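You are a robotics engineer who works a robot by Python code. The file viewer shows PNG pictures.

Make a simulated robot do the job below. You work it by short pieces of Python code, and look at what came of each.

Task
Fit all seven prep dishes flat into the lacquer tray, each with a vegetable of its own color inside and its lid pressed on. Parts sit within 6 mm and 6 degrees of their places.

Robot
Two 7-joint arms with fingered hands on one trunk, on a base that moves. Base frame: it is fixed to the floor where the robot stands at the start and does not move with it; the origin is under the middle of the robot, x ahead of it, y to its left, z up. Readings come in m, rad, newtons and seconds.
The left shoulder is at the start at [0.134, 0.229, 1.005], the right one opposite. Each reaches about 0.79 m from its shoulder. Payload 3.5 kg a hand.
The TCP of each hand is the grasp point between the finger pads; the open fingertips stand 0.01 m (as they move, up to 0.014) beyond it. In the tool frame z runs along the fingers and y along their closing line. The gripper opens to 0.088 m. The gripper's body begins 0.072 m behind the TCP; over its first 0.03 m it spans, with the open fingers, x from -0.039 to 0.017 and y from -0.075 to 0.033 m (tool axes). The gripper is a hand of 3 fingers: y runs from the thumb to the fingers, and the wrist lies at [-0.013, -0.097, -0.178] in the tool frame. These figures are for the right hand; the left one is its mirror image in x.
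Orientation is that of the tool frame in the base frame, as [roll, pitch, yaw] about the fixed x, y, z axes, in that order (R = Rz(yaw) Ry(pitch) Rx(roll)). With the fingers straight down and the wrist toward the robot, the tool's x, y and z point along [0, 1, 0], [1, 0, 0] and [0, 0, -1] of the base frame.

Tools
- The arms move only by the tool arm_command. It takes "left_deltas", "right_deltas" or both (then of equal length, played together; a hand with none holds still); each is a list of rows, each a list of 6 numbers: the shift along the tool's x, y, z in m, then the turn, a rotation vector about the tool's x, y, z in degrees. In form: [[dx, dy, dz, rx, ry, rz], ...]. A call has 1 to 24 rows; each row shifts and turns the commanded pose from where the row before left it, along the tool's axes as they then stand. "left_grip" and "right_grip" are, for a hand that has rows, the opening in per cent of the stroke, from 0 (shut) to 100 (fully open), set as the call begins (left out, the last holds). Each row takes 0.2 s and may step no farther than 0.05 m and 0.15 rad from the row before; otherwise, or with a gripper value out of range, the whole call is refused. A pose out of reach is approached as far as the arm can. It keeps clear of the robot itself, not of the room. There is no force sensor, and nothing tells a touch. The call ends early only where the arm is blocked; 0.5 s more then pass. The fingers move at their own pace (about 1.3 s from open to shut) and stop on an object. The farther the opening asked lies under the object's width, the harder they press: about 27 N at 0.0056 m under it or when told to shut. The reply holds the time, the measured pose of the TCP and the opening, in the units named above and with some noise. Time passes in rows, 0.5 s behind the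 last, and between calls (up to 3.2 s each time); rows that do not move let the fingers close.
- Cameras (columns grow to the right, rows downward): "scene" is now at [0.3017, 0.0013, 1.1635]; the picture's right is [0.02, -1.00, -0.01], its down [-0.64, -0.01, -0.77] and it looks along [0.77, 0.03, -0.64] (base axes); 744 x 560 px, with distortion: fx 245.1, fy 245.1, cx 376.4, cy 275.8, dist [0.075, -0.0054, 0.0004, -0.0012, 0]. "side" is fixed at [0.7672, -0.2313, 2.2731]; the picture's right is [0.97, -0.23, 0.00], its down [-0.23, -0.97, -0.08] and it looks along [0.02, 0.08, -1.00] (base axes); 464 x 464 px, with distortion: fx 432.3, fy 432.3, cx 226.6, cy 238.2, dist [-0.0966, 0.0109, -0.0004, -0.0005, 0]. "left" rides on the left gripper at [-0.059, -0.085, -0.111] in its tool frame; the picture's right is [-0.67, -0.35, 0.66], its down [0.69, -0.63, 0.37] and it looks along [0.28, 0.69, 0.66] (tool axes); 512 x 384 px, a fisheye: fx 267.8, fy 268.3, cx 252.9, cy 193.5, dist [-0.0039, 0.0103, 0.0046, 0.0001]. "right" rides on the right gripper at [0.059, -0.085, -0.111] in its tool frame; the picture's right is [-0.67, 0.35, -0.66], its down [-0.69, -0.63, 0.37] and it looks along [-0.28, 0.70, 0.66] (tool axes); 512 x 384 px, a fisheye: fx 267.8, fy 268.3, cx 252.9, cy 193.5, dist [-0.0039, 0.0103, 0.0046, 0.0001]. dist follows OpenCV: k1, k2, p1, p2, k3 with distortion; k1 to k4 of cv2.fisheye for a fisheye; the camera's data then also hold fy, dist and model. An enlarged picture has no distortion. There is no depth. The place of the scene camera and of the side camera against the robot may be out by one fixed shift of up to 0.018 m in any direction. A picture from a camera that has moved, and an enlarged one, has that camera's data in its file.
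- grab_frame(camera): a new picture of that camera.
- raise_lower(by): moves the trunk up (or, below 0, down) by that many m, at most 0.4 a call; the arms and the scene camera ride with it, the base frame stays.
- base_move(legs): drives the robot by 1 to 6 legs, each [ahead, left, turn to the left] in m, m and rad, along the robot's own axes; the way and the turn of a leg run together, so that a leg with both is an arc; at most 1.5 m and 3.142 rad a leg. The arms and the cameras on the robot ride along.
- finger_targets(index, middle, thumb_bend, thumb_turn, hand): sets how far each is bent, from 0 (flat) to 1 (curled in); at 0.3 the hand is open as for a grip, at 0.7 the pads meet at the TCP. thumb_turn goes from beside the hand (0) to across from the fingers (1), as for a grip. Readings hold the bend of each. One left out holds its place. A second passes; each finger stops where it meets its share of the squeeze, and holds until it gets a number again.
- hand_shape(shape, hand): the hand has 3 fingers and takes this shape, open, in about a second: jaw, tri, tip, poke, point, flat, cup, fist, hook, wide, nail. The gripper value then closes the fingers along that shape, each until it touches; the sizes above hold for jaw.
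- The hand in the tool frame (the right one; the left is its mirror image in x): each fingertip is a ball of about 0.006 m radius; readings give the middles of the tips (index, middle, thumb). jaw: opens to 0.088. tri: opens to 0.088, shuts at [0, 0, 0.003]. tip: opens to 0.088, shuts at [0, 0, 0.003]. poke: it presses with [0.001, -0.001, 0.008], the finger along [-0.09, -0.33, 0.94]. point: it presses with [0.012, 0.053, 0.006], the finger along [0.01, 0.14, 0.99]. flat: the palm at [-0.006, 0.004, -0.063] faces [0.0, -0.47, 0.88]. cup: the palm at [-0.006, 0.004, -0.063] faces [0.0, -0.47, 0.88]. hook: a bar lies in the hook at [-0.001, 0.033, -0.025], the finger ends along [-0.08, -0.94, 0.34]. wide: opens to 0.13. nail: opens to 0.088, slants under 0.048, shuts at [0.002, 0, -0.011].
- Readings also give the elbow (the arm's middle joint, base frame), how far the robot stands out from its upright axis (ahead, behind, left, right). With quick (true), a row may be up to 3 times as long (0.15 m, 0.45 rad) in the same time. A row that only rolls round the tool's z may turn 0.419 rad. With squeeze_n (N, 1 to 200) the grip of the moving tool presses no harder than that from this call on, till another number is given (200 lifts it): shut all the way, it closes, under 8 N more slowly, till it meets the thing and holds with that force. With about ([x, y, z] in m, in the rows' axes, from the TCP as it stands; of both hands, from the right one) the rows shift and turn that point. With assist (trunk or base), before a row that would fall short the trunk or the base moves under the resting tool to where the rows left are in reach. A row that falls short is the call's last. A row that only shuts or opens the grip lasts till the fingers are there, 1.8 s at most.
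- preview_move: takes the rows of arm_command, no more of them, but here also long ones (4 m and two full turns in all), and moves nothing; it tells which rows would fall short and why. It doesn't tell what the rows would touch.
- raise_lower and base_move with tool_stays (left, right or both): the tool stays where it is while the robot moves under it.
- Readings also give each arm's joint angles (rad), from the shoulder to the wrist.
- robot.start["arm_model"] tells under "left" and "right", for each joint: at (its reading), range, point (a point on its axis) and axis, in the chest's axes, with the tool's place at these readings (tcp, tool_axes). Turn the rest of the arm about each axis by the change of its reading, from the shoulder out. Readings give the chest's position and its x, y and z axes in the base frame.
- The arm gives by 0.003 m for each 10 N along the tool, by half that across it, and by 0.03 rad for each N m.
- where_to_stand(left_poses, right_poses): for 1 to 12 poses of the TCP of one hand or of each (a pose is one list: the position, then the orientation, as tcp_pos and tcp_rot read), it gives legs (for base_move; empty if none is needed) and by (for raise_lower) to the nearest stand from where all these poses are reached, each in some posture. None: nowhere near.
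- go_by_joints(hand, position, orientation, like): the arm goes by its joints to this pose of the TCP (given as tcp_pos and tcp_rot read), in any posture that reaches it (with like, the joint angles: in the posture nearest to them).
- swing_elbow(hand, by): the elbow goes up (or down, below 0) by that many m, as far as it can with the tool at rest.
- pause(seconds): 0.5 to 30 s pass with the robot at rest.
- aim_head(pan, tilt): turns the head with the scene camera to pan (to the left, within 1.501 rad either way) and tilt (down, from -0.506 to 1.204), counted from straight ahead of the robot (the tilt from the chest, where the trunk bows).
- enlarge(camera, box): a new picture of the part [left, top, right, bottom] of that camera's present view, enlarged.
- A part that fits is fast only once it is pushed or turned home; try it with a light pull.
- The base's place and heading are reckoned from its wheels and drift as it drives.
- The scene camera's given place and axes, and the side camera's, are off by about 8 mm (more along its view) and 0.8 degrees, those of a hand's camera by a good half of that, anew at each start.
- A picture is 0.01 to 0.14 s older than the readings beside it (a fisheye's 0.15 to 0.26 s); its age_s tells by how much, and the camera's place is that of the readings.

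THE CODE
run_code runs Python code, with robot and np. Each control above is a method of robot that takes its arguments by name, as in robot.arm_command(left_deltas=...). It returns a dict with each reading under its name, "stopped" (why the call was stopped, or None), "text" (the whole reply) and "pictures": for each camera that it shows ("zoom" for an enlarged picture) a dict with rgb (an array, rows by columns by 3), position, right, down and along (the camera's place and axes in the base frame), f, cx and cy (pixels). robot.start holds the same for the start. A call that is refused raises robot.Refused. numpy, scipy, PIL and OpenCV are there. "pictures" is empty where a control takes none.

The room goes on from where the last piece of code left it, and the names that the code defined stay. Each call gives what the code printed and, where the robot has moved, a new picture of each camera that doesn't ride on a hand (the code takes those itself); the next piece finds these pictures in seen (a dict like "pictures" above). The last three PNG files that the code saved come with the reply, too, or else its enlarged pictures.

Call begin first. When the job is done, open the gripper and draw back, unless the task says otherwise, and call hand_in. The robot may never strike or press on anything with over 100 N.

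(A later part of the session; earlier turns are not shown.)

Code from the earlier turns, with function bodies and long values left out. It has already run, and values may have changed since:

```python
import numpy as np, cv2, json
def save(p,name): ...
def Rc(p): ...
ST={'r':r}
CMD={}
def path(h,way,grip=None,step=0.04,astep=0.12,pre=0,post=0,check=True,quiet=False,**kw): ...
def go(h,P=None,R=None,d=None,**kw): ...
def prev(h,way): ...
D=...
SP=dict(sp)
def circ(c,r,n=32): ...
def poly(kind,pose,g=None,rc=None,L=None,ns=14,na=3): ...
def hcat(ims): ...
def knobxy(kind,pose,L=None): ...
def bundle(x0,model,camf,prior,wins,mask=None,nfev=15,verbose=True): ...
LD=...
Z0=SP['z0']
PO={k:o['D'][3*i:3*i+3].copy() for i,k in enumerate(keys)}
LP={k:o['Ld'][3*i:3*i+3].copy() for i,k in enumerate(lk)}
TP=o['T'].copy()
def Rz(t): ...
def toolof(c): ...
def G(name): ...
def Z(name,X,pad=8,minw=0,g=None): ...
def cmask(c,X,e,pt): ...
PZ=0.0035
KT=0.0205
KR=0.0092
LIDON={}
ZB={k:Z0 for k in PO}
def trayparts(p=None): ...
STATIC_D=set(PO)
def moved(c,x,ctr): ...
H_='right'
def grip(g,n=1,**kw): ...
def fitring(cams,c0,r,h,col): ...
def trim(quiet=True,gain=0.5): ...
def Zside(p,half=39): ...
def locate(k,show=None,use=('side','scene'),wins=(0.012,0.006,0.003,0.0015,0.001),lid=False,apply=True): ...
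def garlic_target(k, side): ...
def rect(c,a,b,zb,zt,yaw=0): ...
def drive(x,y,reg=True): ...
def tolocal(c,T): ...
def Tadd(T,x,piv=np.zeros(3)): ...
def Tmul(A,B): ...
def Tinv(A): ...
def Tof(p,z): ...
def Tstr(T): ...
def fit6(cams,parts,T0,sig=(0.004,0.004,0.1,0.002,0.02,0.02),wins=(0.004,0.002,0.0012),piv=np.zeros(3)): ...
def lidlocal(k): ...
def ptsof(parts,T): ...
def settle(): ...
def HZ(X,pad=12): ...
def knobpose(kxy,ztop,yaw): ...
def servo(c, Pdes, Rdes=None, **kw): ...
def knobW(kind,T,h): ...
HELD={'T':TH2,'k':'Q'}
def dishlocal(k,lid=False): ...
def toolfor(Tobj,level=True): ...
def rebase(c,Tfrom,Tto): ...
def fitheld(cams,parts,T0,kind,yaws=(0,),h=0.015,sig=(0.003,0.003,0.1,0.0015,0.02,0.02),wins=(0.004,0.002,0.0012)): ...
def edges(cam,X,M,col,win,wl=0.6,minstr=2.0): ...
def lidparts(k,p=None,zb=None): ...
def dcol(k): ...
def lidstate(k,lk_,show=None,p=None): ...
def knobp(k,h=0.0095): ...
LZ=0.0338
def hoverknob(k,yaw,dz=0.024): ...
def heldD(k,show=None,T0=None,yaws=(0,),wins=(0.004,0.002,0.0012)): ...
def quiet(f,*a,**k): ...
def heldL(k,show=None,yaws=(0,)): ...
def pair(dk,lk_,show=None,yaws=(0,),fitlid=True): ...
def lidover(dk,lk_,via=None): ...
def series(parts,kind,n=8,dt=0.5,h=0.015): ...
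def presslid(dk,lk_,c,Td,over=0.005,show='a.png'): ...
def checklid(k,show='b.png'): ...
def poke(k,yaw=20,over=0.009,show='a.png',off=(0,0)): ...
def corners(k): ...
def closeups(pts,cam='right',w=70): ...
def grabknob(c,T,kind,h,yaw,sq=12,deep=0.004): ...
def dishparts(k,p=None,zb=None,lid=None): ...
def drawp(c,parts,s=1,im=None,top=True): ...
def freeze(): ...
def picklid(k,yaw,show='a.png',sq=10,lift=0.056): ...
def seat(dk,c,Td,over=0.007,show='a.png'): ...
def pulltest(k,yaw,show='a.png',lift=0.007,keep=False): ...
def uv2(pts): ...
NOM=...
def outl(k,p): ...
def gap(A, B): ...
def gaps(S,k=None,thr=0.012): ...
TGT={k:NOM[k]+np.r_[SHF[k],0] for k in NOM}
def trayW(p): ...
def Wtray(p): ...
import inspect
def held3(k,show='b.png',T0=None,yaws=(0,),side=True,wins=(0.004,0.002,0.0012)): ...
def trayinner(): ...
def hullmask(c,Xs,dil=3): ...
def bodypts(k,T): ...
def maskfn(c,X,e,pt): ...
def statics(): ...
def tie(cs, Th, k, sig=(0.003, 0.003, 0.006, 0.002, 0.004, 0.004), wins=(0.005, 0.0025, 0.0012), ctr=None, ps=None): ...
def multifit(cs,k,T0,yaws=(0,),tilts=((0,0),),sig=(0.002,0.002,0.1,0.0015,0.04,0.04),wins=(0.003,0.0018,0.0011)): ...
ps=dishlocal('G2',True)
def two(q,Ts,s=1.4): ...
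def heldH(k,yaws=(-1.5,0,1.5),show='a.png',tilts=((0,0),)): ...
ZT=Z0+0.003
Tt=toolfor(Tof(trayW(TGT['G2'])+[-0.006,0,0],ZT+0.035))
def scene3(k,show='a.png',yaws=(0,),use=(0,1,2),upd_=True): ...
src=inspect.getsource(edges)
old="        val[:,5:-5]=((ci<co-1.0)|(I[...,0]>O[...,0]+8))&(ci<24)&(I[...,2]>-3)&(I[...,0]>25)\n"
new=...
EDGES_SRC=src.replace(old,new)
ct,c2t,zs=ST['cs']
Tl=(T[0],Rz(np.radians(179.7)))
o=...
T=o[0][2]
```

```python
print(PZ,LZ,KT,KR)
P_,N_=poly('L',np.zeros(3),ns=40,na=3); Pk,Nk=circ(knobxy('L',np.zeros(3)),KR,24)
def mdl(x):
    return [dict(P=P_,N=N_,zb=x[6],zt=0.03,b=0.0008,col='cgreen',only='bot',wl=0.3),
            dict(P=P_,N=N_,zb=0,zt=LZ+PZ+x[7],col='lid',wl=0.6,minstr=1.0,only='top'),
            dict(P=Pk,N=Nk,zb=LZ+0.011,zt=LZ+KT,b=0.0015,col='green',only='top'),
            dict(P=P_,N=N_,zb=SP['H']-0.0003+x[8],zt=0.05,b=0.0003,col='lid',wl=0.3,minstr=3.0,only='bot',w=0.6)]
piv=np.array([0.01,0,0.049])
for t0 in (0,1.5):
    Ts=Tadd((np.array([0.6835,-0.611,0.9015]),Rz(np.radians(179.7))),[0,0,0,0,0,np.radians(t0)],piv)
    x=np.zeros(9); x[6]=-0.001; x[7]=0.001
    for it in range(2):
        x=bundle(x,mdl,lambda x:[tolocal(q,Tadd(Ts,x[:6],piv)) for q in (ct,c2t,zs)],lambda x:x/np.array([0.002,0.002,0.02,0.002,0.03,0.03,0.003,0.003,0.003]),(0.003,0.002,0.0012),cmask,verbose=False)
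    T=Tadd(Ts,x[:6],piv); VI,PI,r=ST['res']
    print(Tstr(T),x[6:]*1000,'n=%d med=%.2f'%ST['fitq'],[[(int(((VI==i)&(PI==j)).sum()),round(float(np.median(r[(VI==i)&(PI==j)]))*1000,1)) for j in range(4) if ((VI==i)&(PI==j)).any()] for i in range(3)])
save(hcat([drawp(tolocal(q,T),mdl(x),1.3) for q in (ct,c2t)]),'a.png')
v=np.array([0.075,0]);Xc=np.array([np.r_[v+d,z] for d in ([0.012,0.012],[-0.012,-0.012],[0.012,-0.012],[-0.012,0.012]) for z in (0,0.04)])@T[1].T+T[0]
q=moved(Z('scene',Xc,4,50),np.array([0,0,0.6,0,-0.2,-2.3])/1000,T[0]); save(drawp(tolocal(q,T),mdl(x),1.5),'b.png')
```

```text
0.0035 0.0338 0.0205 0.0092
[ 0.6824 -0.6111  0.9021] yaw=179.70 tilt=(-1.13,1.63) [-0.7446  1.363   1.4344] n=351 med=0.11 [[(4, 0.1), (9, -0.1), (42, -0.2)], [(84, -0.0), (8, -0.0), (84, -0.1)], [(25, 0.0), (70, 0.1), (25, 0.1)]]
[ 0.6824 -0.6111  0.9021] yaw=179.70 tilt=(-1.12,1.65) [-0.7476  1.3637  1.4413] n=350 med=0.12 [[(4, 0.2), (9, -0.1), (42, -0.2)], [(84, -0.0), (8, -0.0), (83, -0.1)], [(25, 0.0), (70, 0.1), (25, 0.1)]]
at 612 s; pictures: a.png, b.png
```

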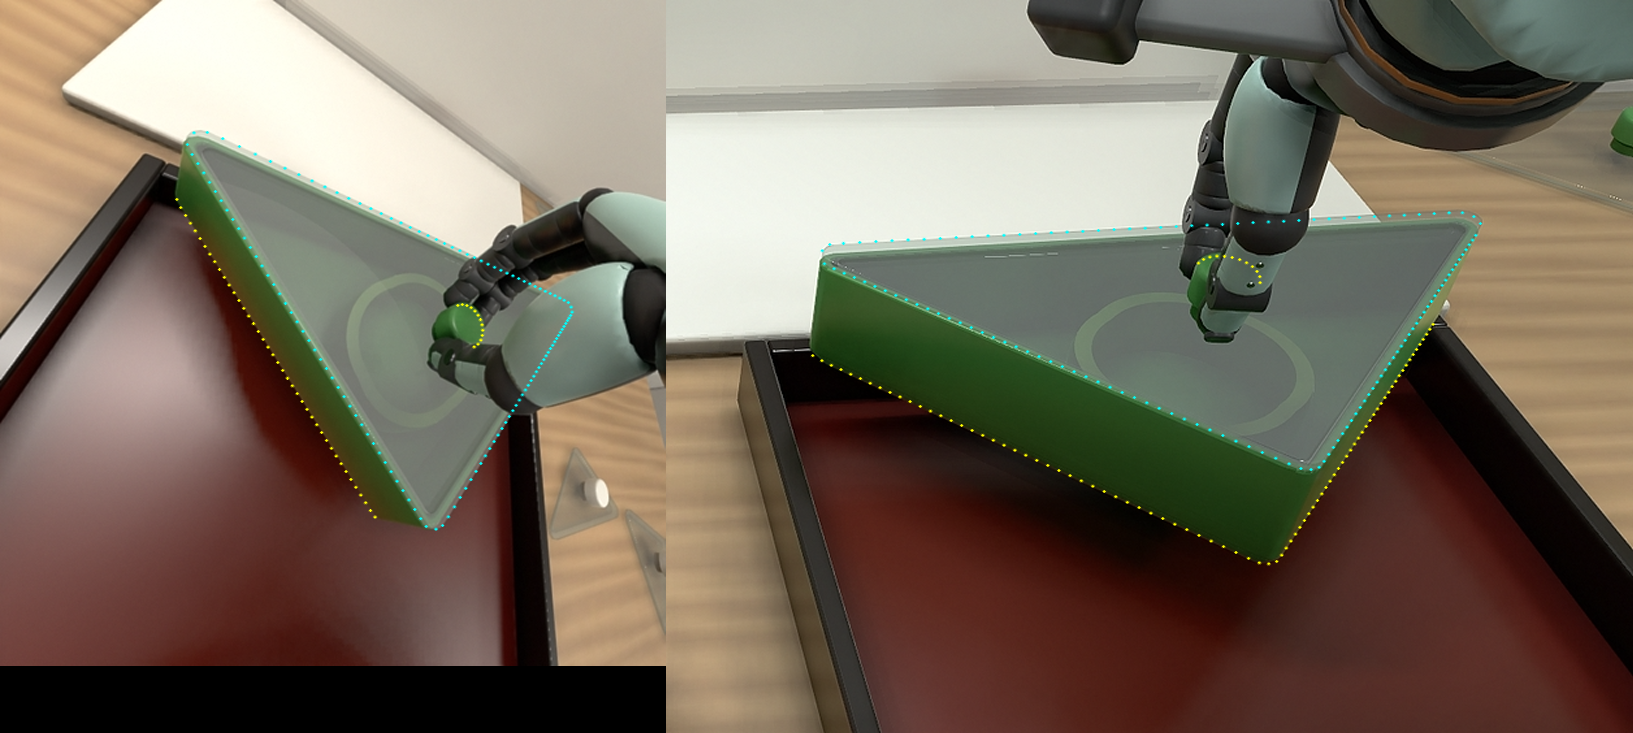

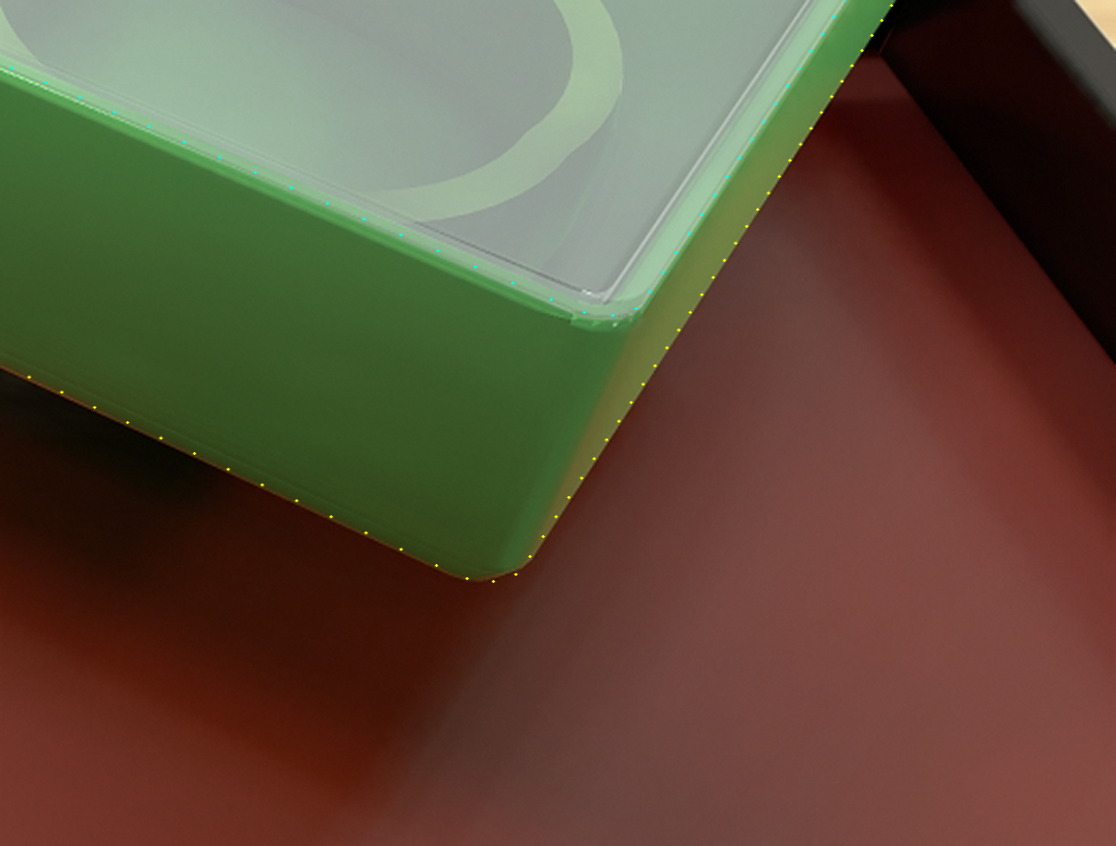

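```python
OFFS={}
dishparts_old=dishparts
BCOL={'green':'cgreen'}
def dishparts(k,p=None,zb=None,lid=None):
    p=PO[k] if p is None else p; zb=ZB[k] if zb is None else zb; lid=(k in LIDON) if lid is None else lid
    if not lid: return dishparts_old(k,p,zb,False)
    o=OFFS.get(k,(-0.0007,0.0014,0.0014,0.0)); P,N=poly(D[k][0],p,ns=30,na=3); Pk,Nk=circ(knobxy(D[k][0],p),KR,24)
    ps=[dict(P=P,N=N,zb=zb+o[0],zt=zb+SP['H'],col=BCOL.get(D[k][1],dcol(k)),only='bot',wl=0.3 if D[k][1] in BCOL else 0.6),
        dict(P=P,N=N,zb=zb,zt=zb+LZ+PZ+o[1],col='lid',wl=0.6,minstr=1.0,only='top',w=0.8),
        dict(P=Pk,N=Nk,zb=zb+LZ+0.011,zt=zb+LZ+KT+o[3],b=0.0015,col=dcol(k),only='top')]
    if D[k][1]!='white': ps.append(dict(P=P,N=N,zb=zb+SP['H']-0.0003+o[2],zt=zb+0.05,b=0.0003,col='lid',wl=0.3,minstr=3.0,only='bot',w=0.6))
    return ps
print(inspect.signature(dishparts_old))
HELD['T']=Tmul(Tinv(ST['tool']),T)
def pose2(T): return np.r_[T[0][:2],np.arctan2(T[1][1,0],T[1][0,0])]
def moveheld(Tdes,step=0.004,**kw):
    # ST['tool'] is the tool as the last tied pictures had it; keep it current
    Tt=toolfor(Tdes); P,R=ST['tool']; C=CMD[H_]
    r=path(H_,[(C[0]+(Tt[0]-P),Tt[1]@R.T@C[1])],step=step,astep=0.02,quiet=True,**kw); ST['tool']=Tt; return r
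def scene3(k,show='a.png',yaws=(0,),use=(0,1,2),tgt=None,side=True):
    g=G(H_); T0=Tmul(toolof(g),HELD['T']); ps=dishlocal(k,True); X=ptsof(ps,T0)
    c=HZ(X,30); s=G('scene'); c2=Z('scene',X,24,90); zs=Zside(T0[0]+[0,0,0.03],46)
    ct,gt=tie([c,g],T0,k); c2t,st=tie([c2,s],T0,k)
    M=Tmul((ct['position'],Rc(ct)),Tinv((c['position'],Rc(c))))
    T0t=Tmul(M,T0); cs=[ct,c2t,zs]
    o=multifit([cs[i] for i in use],k,T0t,yaws,sig=(0.002,0.002,0.04,0.0015,0.03,0.03),wins=(0.003,0.0018,0.0011))[0]; T=o[2]
    print('pred',Tstr(T0t),'\nfit ',Tstr(T),'%.0f/%d'%o[:2])
    HELD['T']=Tmul(Tinv(Tmul(M,toolof(c))),T); ST['cs']=cs; ST['tool']=Tmul(M,toolof(c))
    p=Wtray(pose2(T)); S={j:Wtray(PO[j]) for j in INTRAY}; S[k]=p
    print('in tray',(p[:2]*1000).round(1),'%.2f'%np.degrees(p[2]),'above floor %.1f'%((T[0][2]-ZT)*1000),gaps(S,k))
    if show:
        ims=[drawp(q,statics(),1.2,drawp(tolocal(q,T),ps,1.2)) for q in cs[:2]]
        save(hcat(ims),show)
        if side: save(drawp(zs,statics(),1.8,drawp(tolocal(zs,T),ps,1.8)),'s_'+show)
    return T
INTRAY=[]
pw=trayW(TGT['G2'])+[-0.006,0,0]
moveheld(Tof(pw,ZT+0.030)); moveheld(Tof(pw,ZT+0.004)); settle()
T=scene3('G2')
```

```text
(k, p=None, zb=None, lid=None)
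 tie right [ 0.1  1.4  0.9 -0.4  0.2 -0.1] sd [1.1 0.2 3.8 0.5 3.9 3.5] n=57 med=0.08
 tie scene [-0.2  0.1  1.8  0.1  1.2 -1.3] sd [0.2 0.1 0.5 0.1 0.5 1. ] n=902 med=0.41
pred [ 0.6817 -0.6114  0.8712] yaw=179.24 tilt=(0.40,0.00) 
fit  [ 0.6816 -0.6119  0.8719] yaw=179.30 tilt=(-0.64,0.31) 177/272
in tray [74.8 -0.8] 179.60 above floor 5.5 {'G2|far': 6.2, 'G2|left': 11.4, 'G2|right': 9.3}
at 616 s; pictures: scene, side, a.png, s_a.png
```

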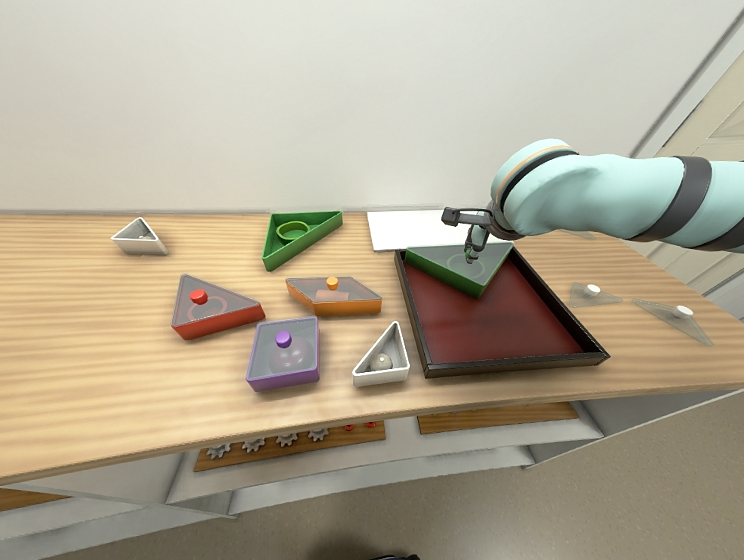

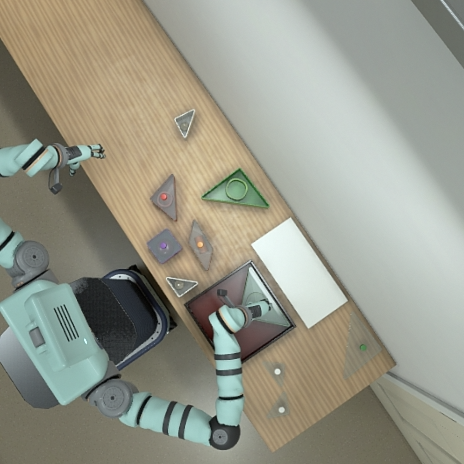

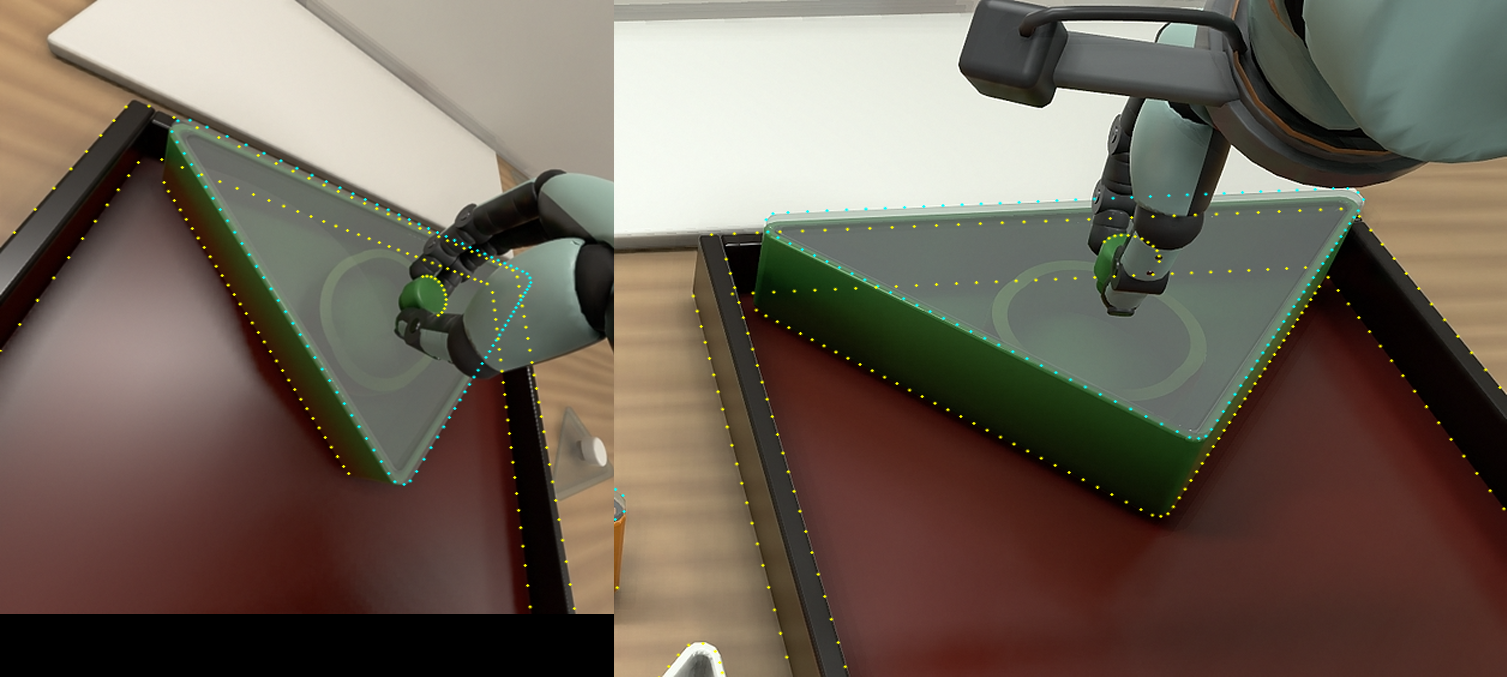

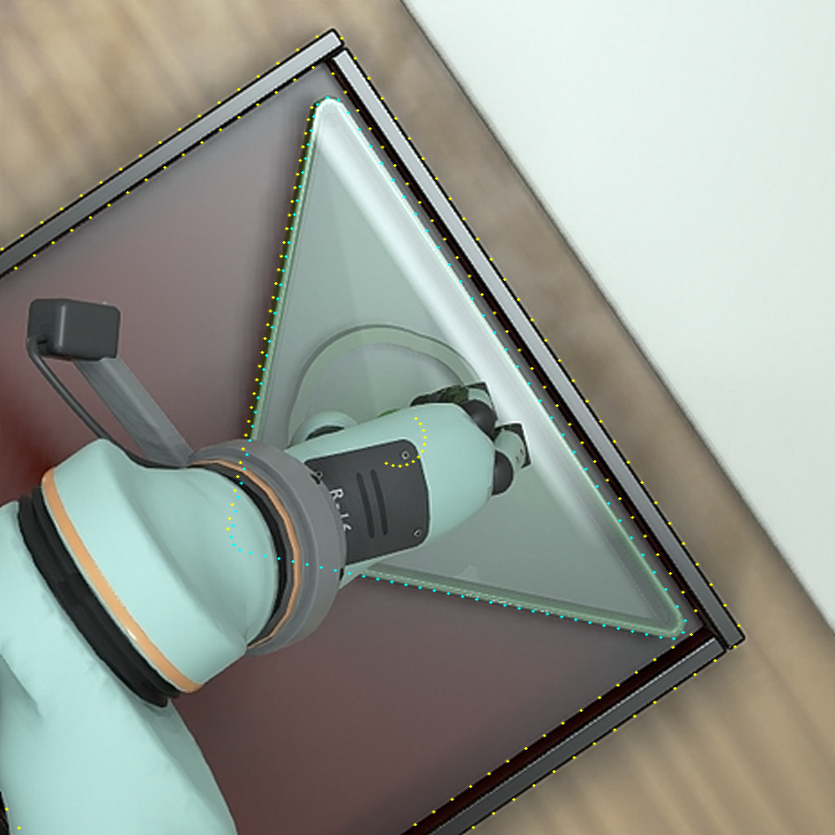

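```python
pw=trayW(TGT['G2'])
moveheld(Tof(pw+[-0.0004,0,0],ZT+0.0025),step=0.002); moveheld(Tof(pw+[-0.0004,0,0],ZT-0.0005),step=0.001); settle()
T=scene3('G2')
```

```text
tie right [-0.2  0.8  0.4  0.  -0.2  0.2] sd [1.1 0.2 4.1 0.5 3.9 3.5] n=54 med=0.08
 tie scene [-0.1  0.2  1.8  0.2  1.3 -1.3] sd [0.2 0.1 0.5 0.1 0.5 1. ] n=898 med=0.41
pred [ 0.6879 -0.6119  0.8685] yaw=179.86 tilt=(-0.28,-0.27) 
fit  [ 0.6873 -0.6113  0.8692] yaw=179.63 tilt=(0.37,0.14) 155/234
in tray [80.5 -0.2] 179.93 above floor 2.8 {'G2|far': 1.1, 'G2|left': 10.6, 'G2|right': 10.1}
at 618 s; pictures: scene, side, a.png, s_a.png
```

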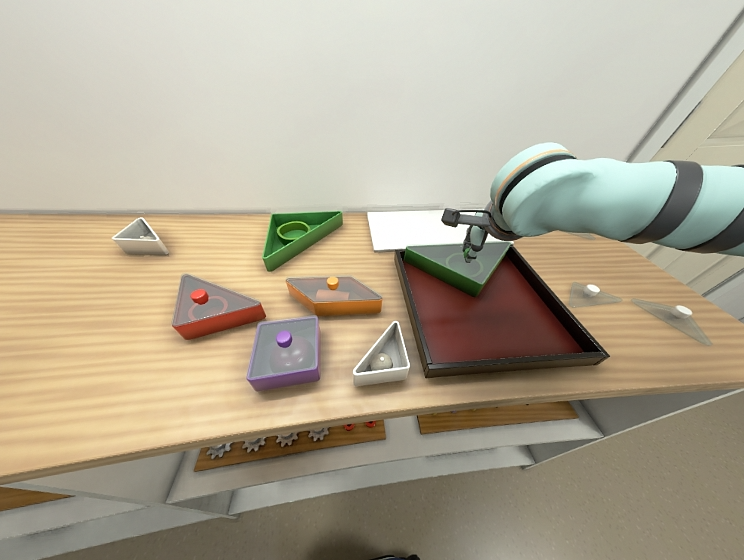

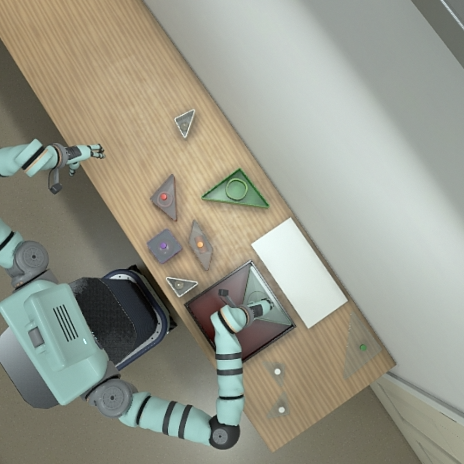

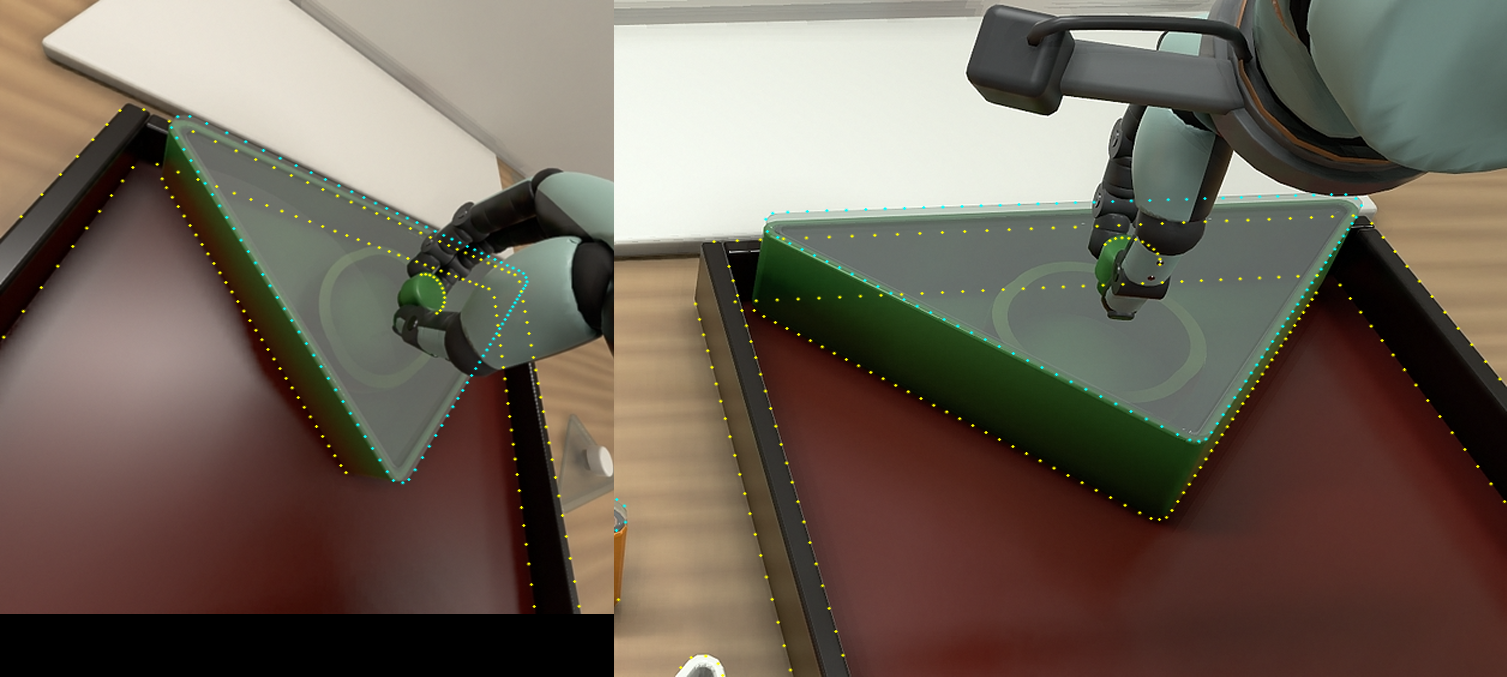

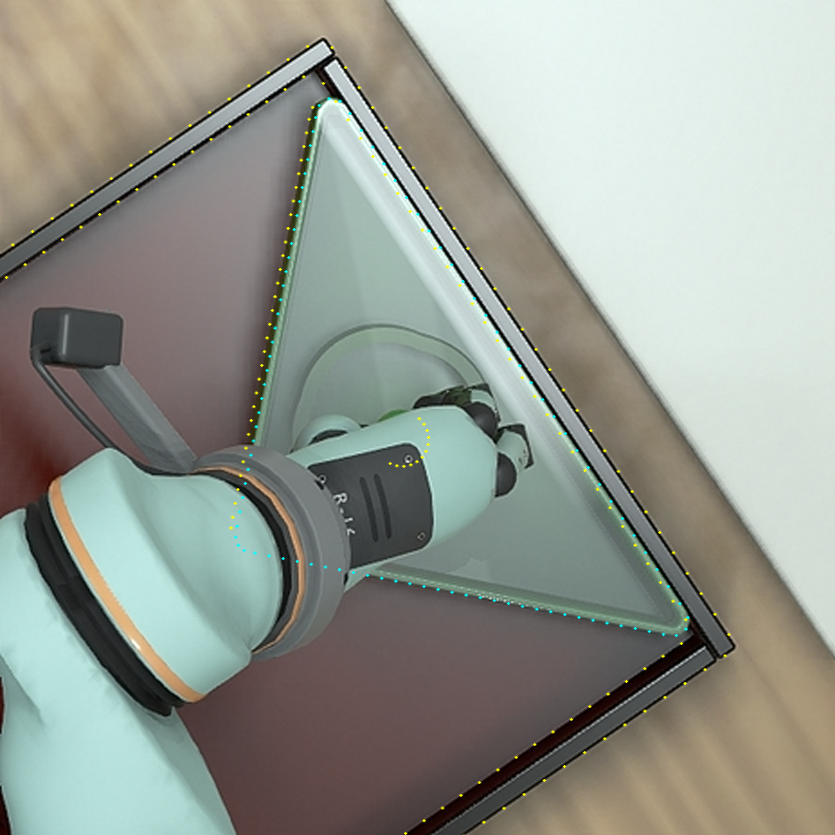

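```python
ZT=0.869
go(H_,d=[0,0,0.0035],step=0.002,quiet=True)
go(H_,d=[0.0007,-0.001,0],step=0.001,quiet=True); go(H_,d=[0,0,-0.0012],step=0.001,quiet=True)
def release(k,pose=None):
    grip(38,4); go(H_,d=[0,0,0.02],step=0.005,quiet=True); go(H_,d=[0,0,0.035],step=0.015,quiet=True)
    if pose is not None: PO[k]=pose.copy()
    ZB[k]=ZT; STATIC_D.add(k)
    if k not in INTRAY: INTRAY.append(k)
release('G2',pose2(T))
def traycheck(ks=None,show='a.png',use=('side',),wins=(0.003,0.0018,0.001)):
    for k in ks or INTRAY: quiet(locate,k,use=use,wins=wins)
    S={j:Wtray(PO[j]) for j in INTRAY}
    for j in S: print(j,(S[j][:2]*1000).round(1),'%.1f'%np.degrees(S[j][2]),'off nominal',((S[j]-NOM[SLOT.get(j,j)])[:2]*1000).round(1))
    print(gaps(S))
    if show: z=Zside(np.r_[TP[:2],Z0+0.03],58); save(drawp(z,[p for j in INTRAY for p in dishparts(j)]+trayparts()+trayinner(),2),show)
SLOT={}
traycheck(use=('side','scene'))
```

```text
grip 38 w 0.0368 tips [[0.0063, 0.0218, 0.003], [-0.0071, 0.0229, 0.0033], [0.0006, -0.027, 0.002]]
locate G2 [ 0.6885 -0.6133] 179.64 deg moved [ 1.3 -2. ] 0.01 n=211 med=0.12
G2 [81.8 -2.2] 179.9 off nominal [ 1.8 -2.2]
{'G2|far': -0.1, 'G2|right': 8.1}
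at 624 s; pictures: scene, side, a.png
```

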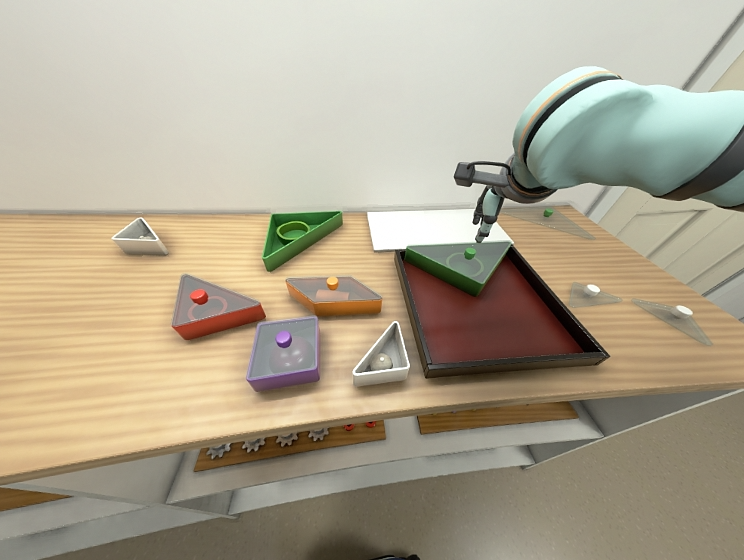

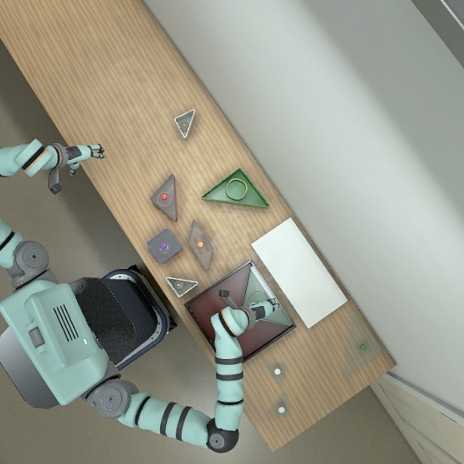

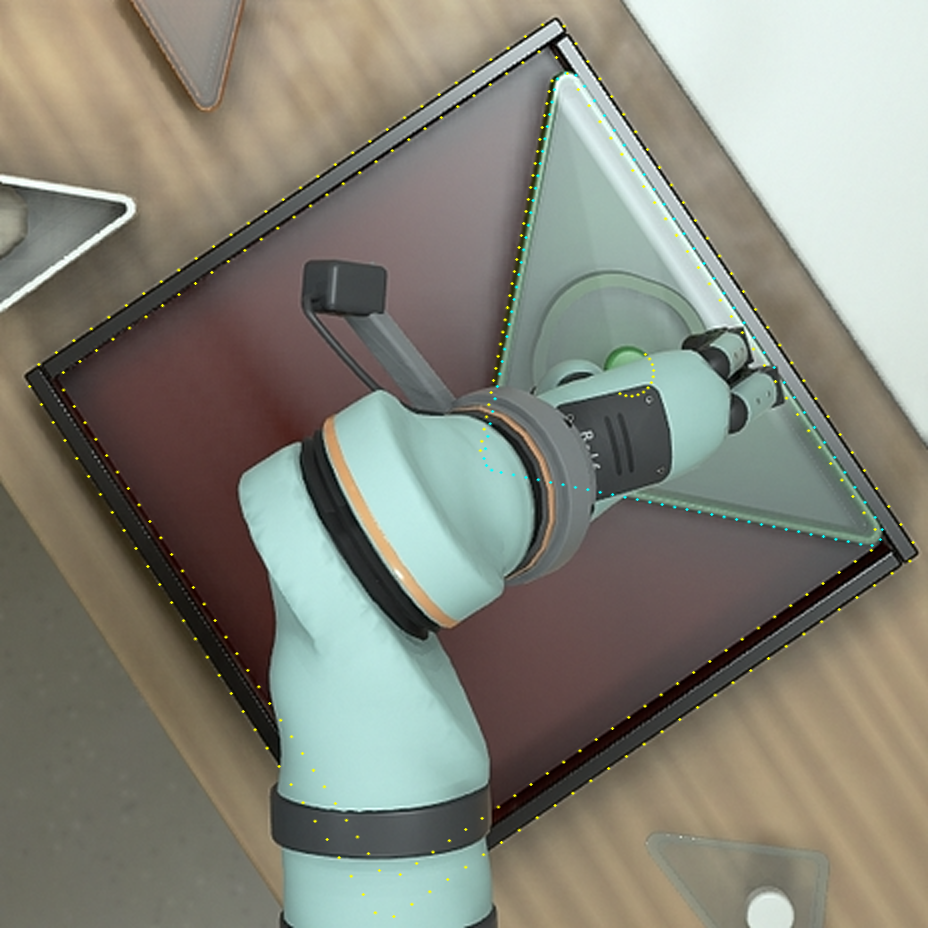

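```python
go(H_,[0.70,-0.62,0.985],-30,quiet=True)
drive(0.138,-0.55)
quiet(locate,'Gb',lid=True,wins=(0.004,0.002,0.001))
kq=knobxy(LD['Gb'][0],LP['Gb']); print(kq)
for y in (-30,-40,-50):
    print(y,prev(H_,[(np.r_[kq,0.965],y),(np.r_[kq,0.878],y)])[:300])
q=Z('scene',[[0.93,-0.78,Z0],[0.93,-1.0,Z0+0.15],[0.75,-1.0,Z0],[0.75,-0.78,Z0]],10,60); save(q,'a.png')
```

```text
register scene d(mm,mrad)= [ 1.1 -3.1 -1.1  0.1 -0.  -1. ] n=2437 med=0.41
base [ 0.1329 -0.5459  0.0206]
locate Gb [ 0.8671 -0.9136] -41.86 deg moved [ 0.  -0.1] 0.02 n=136 med=0.10
[ 0.8743 -0.9201]
-30 every row is in reach
right fingertips at the last pose, as now bent (base frame): [[1.186, -0.5, 0.876], [1.186, -0.514, 0.876], [1.14, -0.502, 0.877]]
-40 every row is in reach
right fingertips at the last pose, as now bent (base frame): [[1.187, -0.504, 0.876], [1.184, -0.518, 0.876], [1.14, -0.498, 0.877]]
-50 every row is in reach
right fingertips at the last pose, as now bent (base frame): [[1.186, -0.508, 0.876], [1.181, -0.521, 0.876], [1.142, -0.494, 0.877]]
at 628 s; pictures: scene, side, a.png
```

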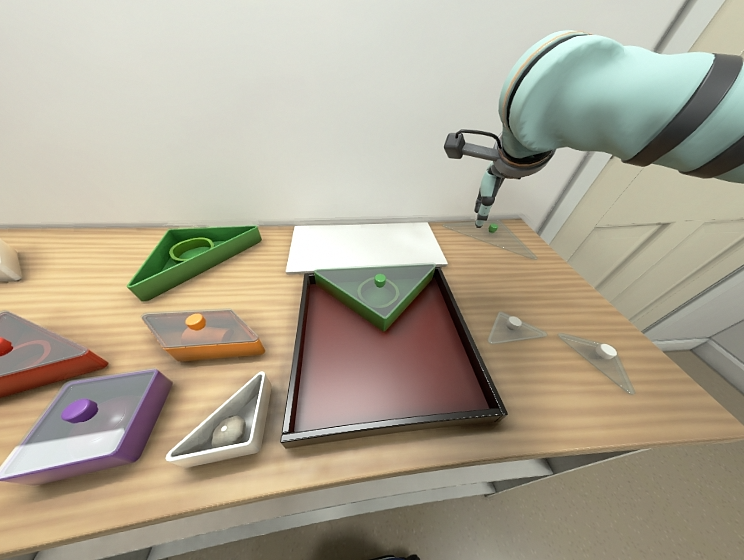

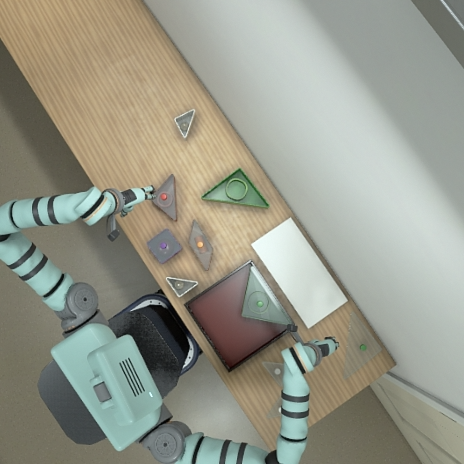

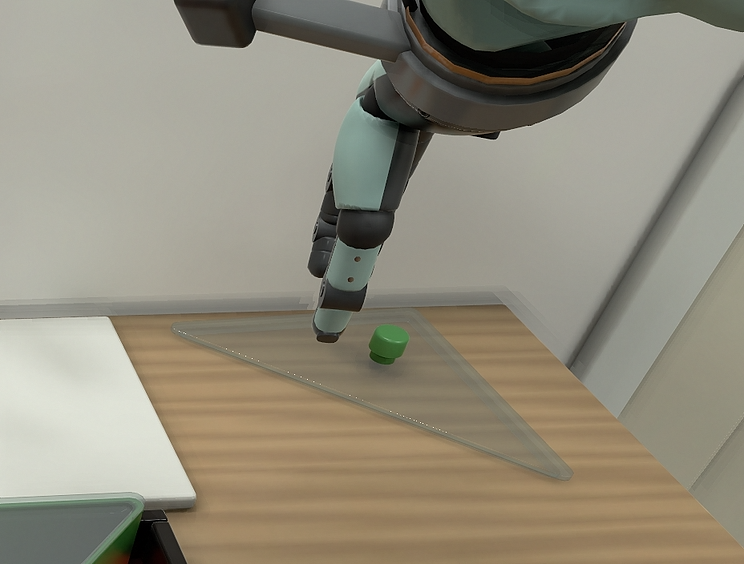

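```python
c,T=quiet(picklid,'Gb',-40)
```

```text
lid seen [ 0.8666 -0.9131  0.8634] yaw=-42.02 tilt=(-0.01,-0.00) n=58 med=0.10
right t=632.0 P=[ 0.8761 -0.9194  0.8806] yaw=-40.2 tilt=0.1 err=[ 3.2 -2.   0.5] w=0.0369 q=[ 1.63  1.03 -1.24  1.02  1.47 -1.5   1.59] elb=[ 0.51 -0.94  1.06]
grip 0 w 0.0107 tips [[0.007, 0.0109, 0.0038], [-0.0072, 0.0117, 0.0032], [-0.0003, -0.0136, 0.0032]]
freeze fingers [0.65, 0.64, 0.65, 1.0] [[0.007, 0.0109, 0.0038], [-0.0072, 0.0117, 0.0032], [-0.0003, -0.0136, 0.0032]]
held [ 0.867  -0.913   0.9191] yaw=-41.89 tilt=(-0.06,-0.05) n=49 med=0.08 
head [ 0.8658 -0.913   0.9184] yaw=-42.62 tilt=(-0.09,-1.19) knob top in tool [-0.0014 -0.0006 -0.0037]
at 637 s; pictures: scene, side, a.png
```

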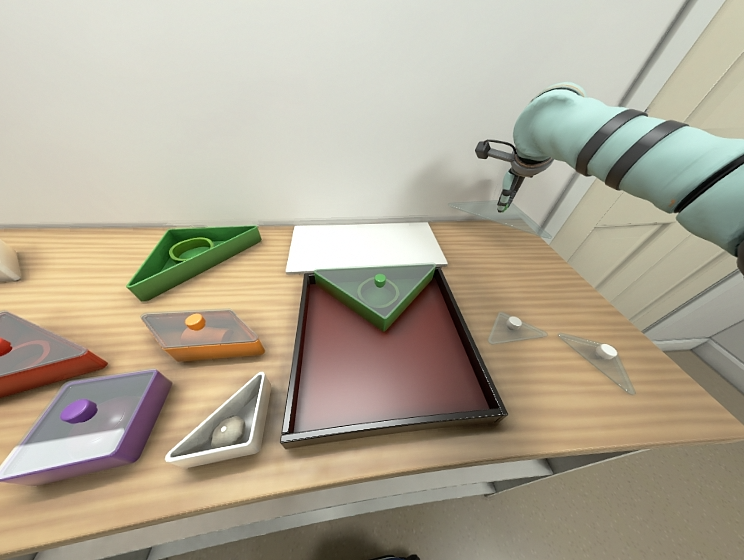

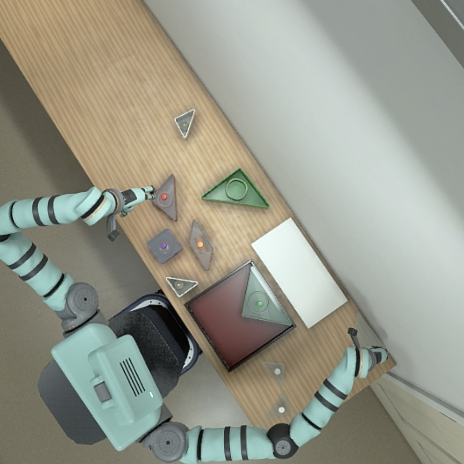

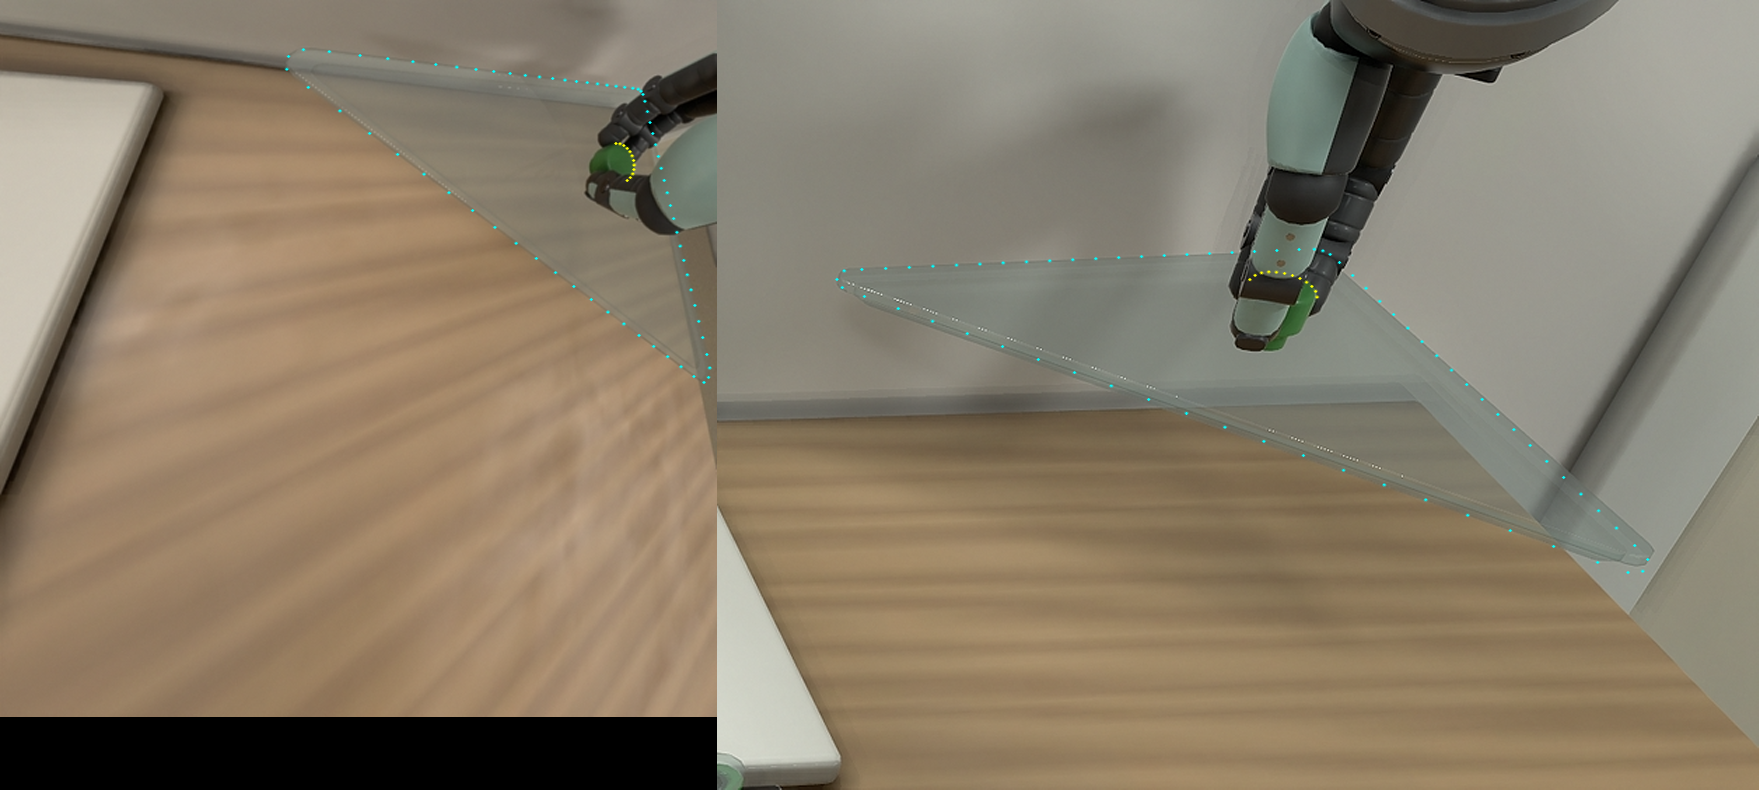

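```python
go(H_,d=[-0.03,0,0.045],step=0.015,quiet=True)
go(H_,[0.74,-0.76,0.98],-40,step=0.025,quiet=True)
go(H_,[0.74,-0.70,0.98],50,step=0.025,astep=0.08)
drive(0.138,-0.13)
quiet(locate,'G1',wins=(0.004,0.002,0.001))
quiet(heldL,'Gb','a.png',(-2,0,2))
Tt=toolfor(Tof(PO['G1'],Z0+SP['H']+0.016)); print(Tt[0]); print(prev(H_,[(np.r_[Tt[0][:2],0.975],Tt[1]),Tt,(Tt[0]-[0,0,0.03],Tt[1])]))
```

```text
right t=645.2 P=[ 0.7434 -0.702   0.9803] yaw=50.1 tilt=0.3 err=[ 3.4 -2.   0.3] w=0.0095 q=[ 1.57  1.15 -0.86  1.62  2.06 -1.46  0.41] elb=[ 0.49 -0.97  1.08]
register scene d(mm,mrad)= [-0.7  6.2 -6.4  0.2  0.2 -0.2] n=2141 med=0.54
base [ 0.1408 -0.13    0.0242]
locate G1 [ 0.8216 -0.2769] 48.25 deg moved [ 0.1 -0.1] 0.19 n=77 med=0.15
held [ 0.7428 -0.2878  0.9627] yaw=48.67 tilt=(0.27,0.88) n=49 med=0.08 
head [ 0.7421 -0.2864  0.9628] yaw=48.87 tilt=(0.30,1.12) knob top in tool [-0.0016 -0.0005 -0.0035]
[ 0.8272 -0.2682  0.9309]
every row is in reach
right fingertips at the last pose, as now bent (base frame): [[0.855, 0.087, 0.896], [0.869, 0.084, 0.896], [0.855, 0.062, 0.897]]
at 649 s; pictures: scene, side, a.png
```

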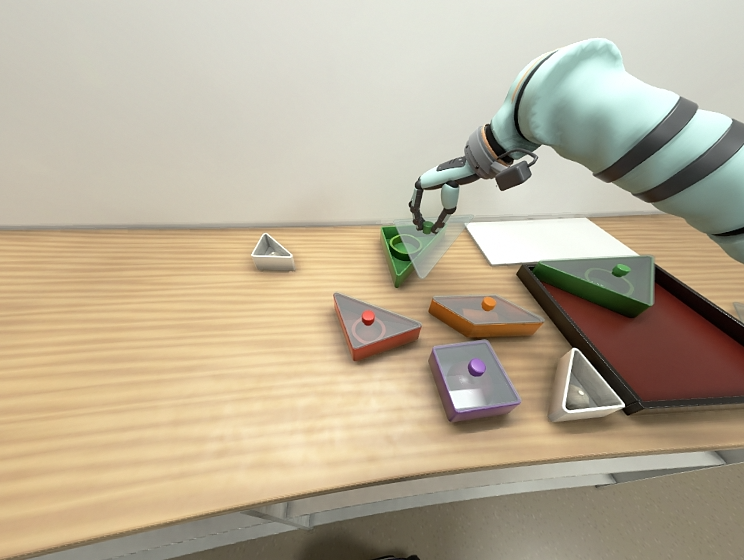

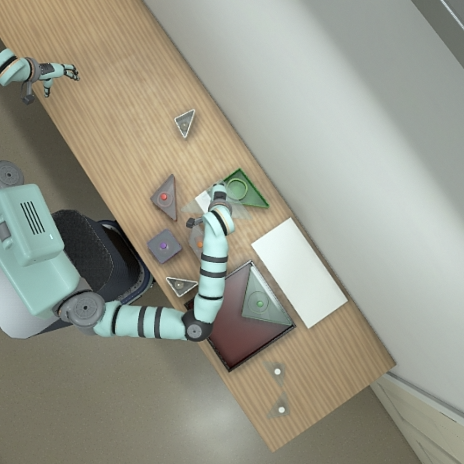

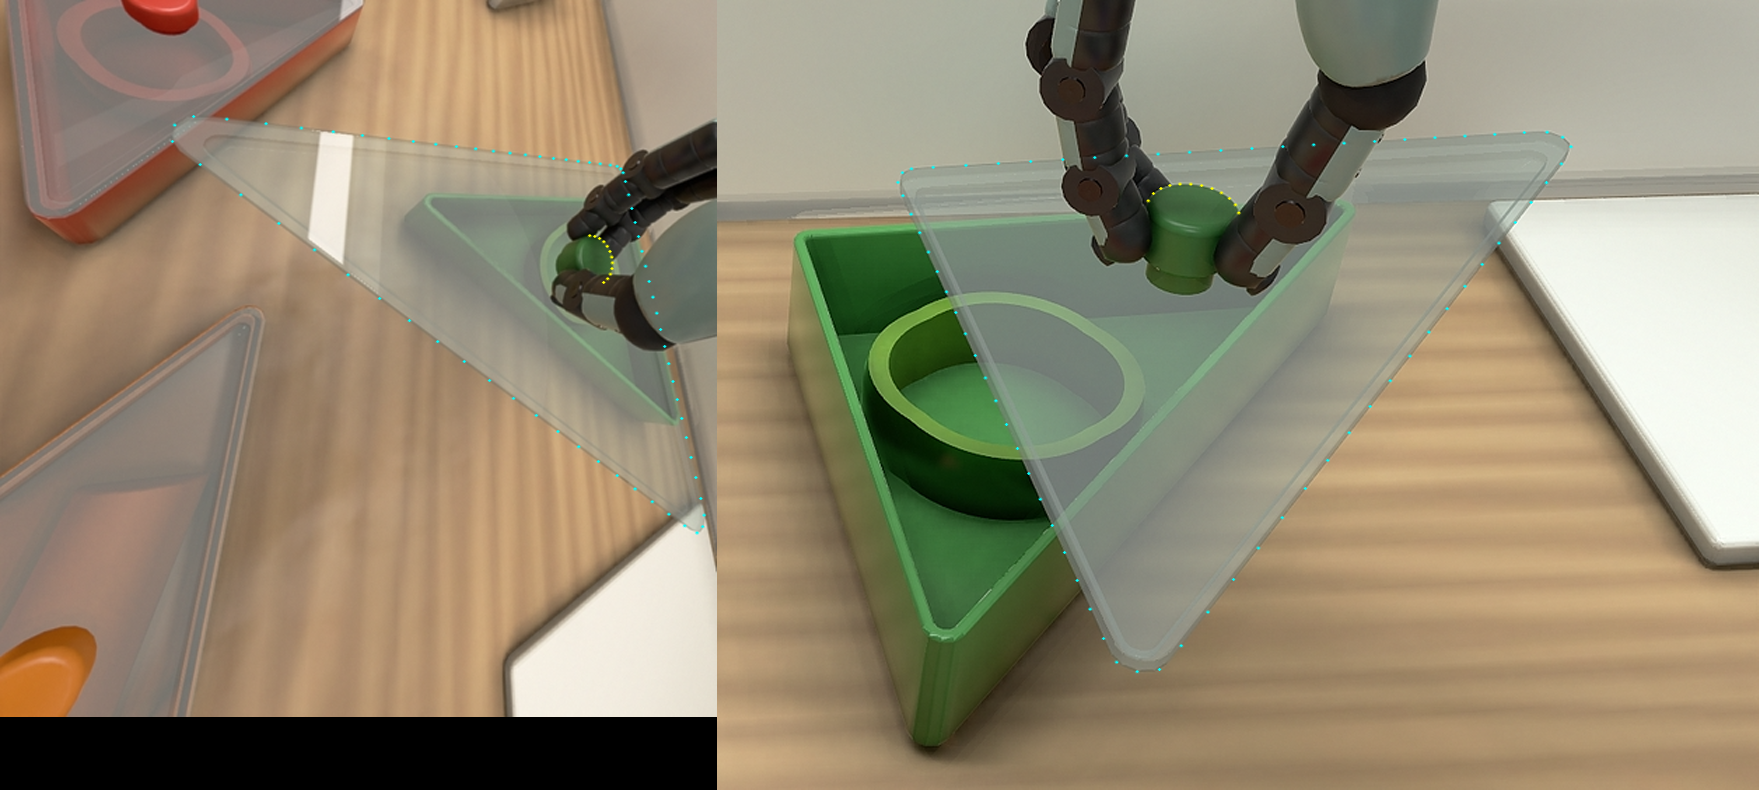

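```python
c,Td,Tl=quiet(lidover,'G1','Gb')
```

```text
right t=650.2 P=[ 0.8267 -0.2684  0.9303] yaw=49.6 tilt=0.9 err=[-0.5 -0.2 -0.6] w=0.0095 q=[ 1.57  0.9  -0.88  1.24  1.94 -1.42  0.18] elb=[ 0.53 -0.49  1.05]
dish [ 0.8218 -0.2782  0.8638] yaw=48.13 tilt=(-0.00,0.00) n 34 36 
 predicted [0.0019 0.0019 0.0502] yaw=0.13 tilt=(0.09,0.37) 
 lid in dish [0.0019 0.0022 0.0501] yaw=0.29 tilt=(0.21,0.49) n=108 med=0.14
right t=651.6 P=[ 0.8272 -0.2686  0.9228] yaw=49.2 tilt=0.9 err=[-0.4  2.6 -0.5] w=0.0095 q=[ 1.55  0.91 -0.88  1.25  1.92 -1.38  0.18] elb=[ 0.53 -0.5   1.04]
dish [ 0.8213 -0.2781  0.8623] yaw=48.20 tilt=(0.02,0.00) n 29 36 
 predicted [0.0008 0.0007 0.041 ] yaw=-0.24 tilt=(0.01,-0.13) 
 lid in dish [0.0006 0.0005 0.0414] yaw=-0.15 tilt=(0.17,-0.13) n=111 med=0.13
at 652 s; pictures: scene, side, a.png, b.png
```

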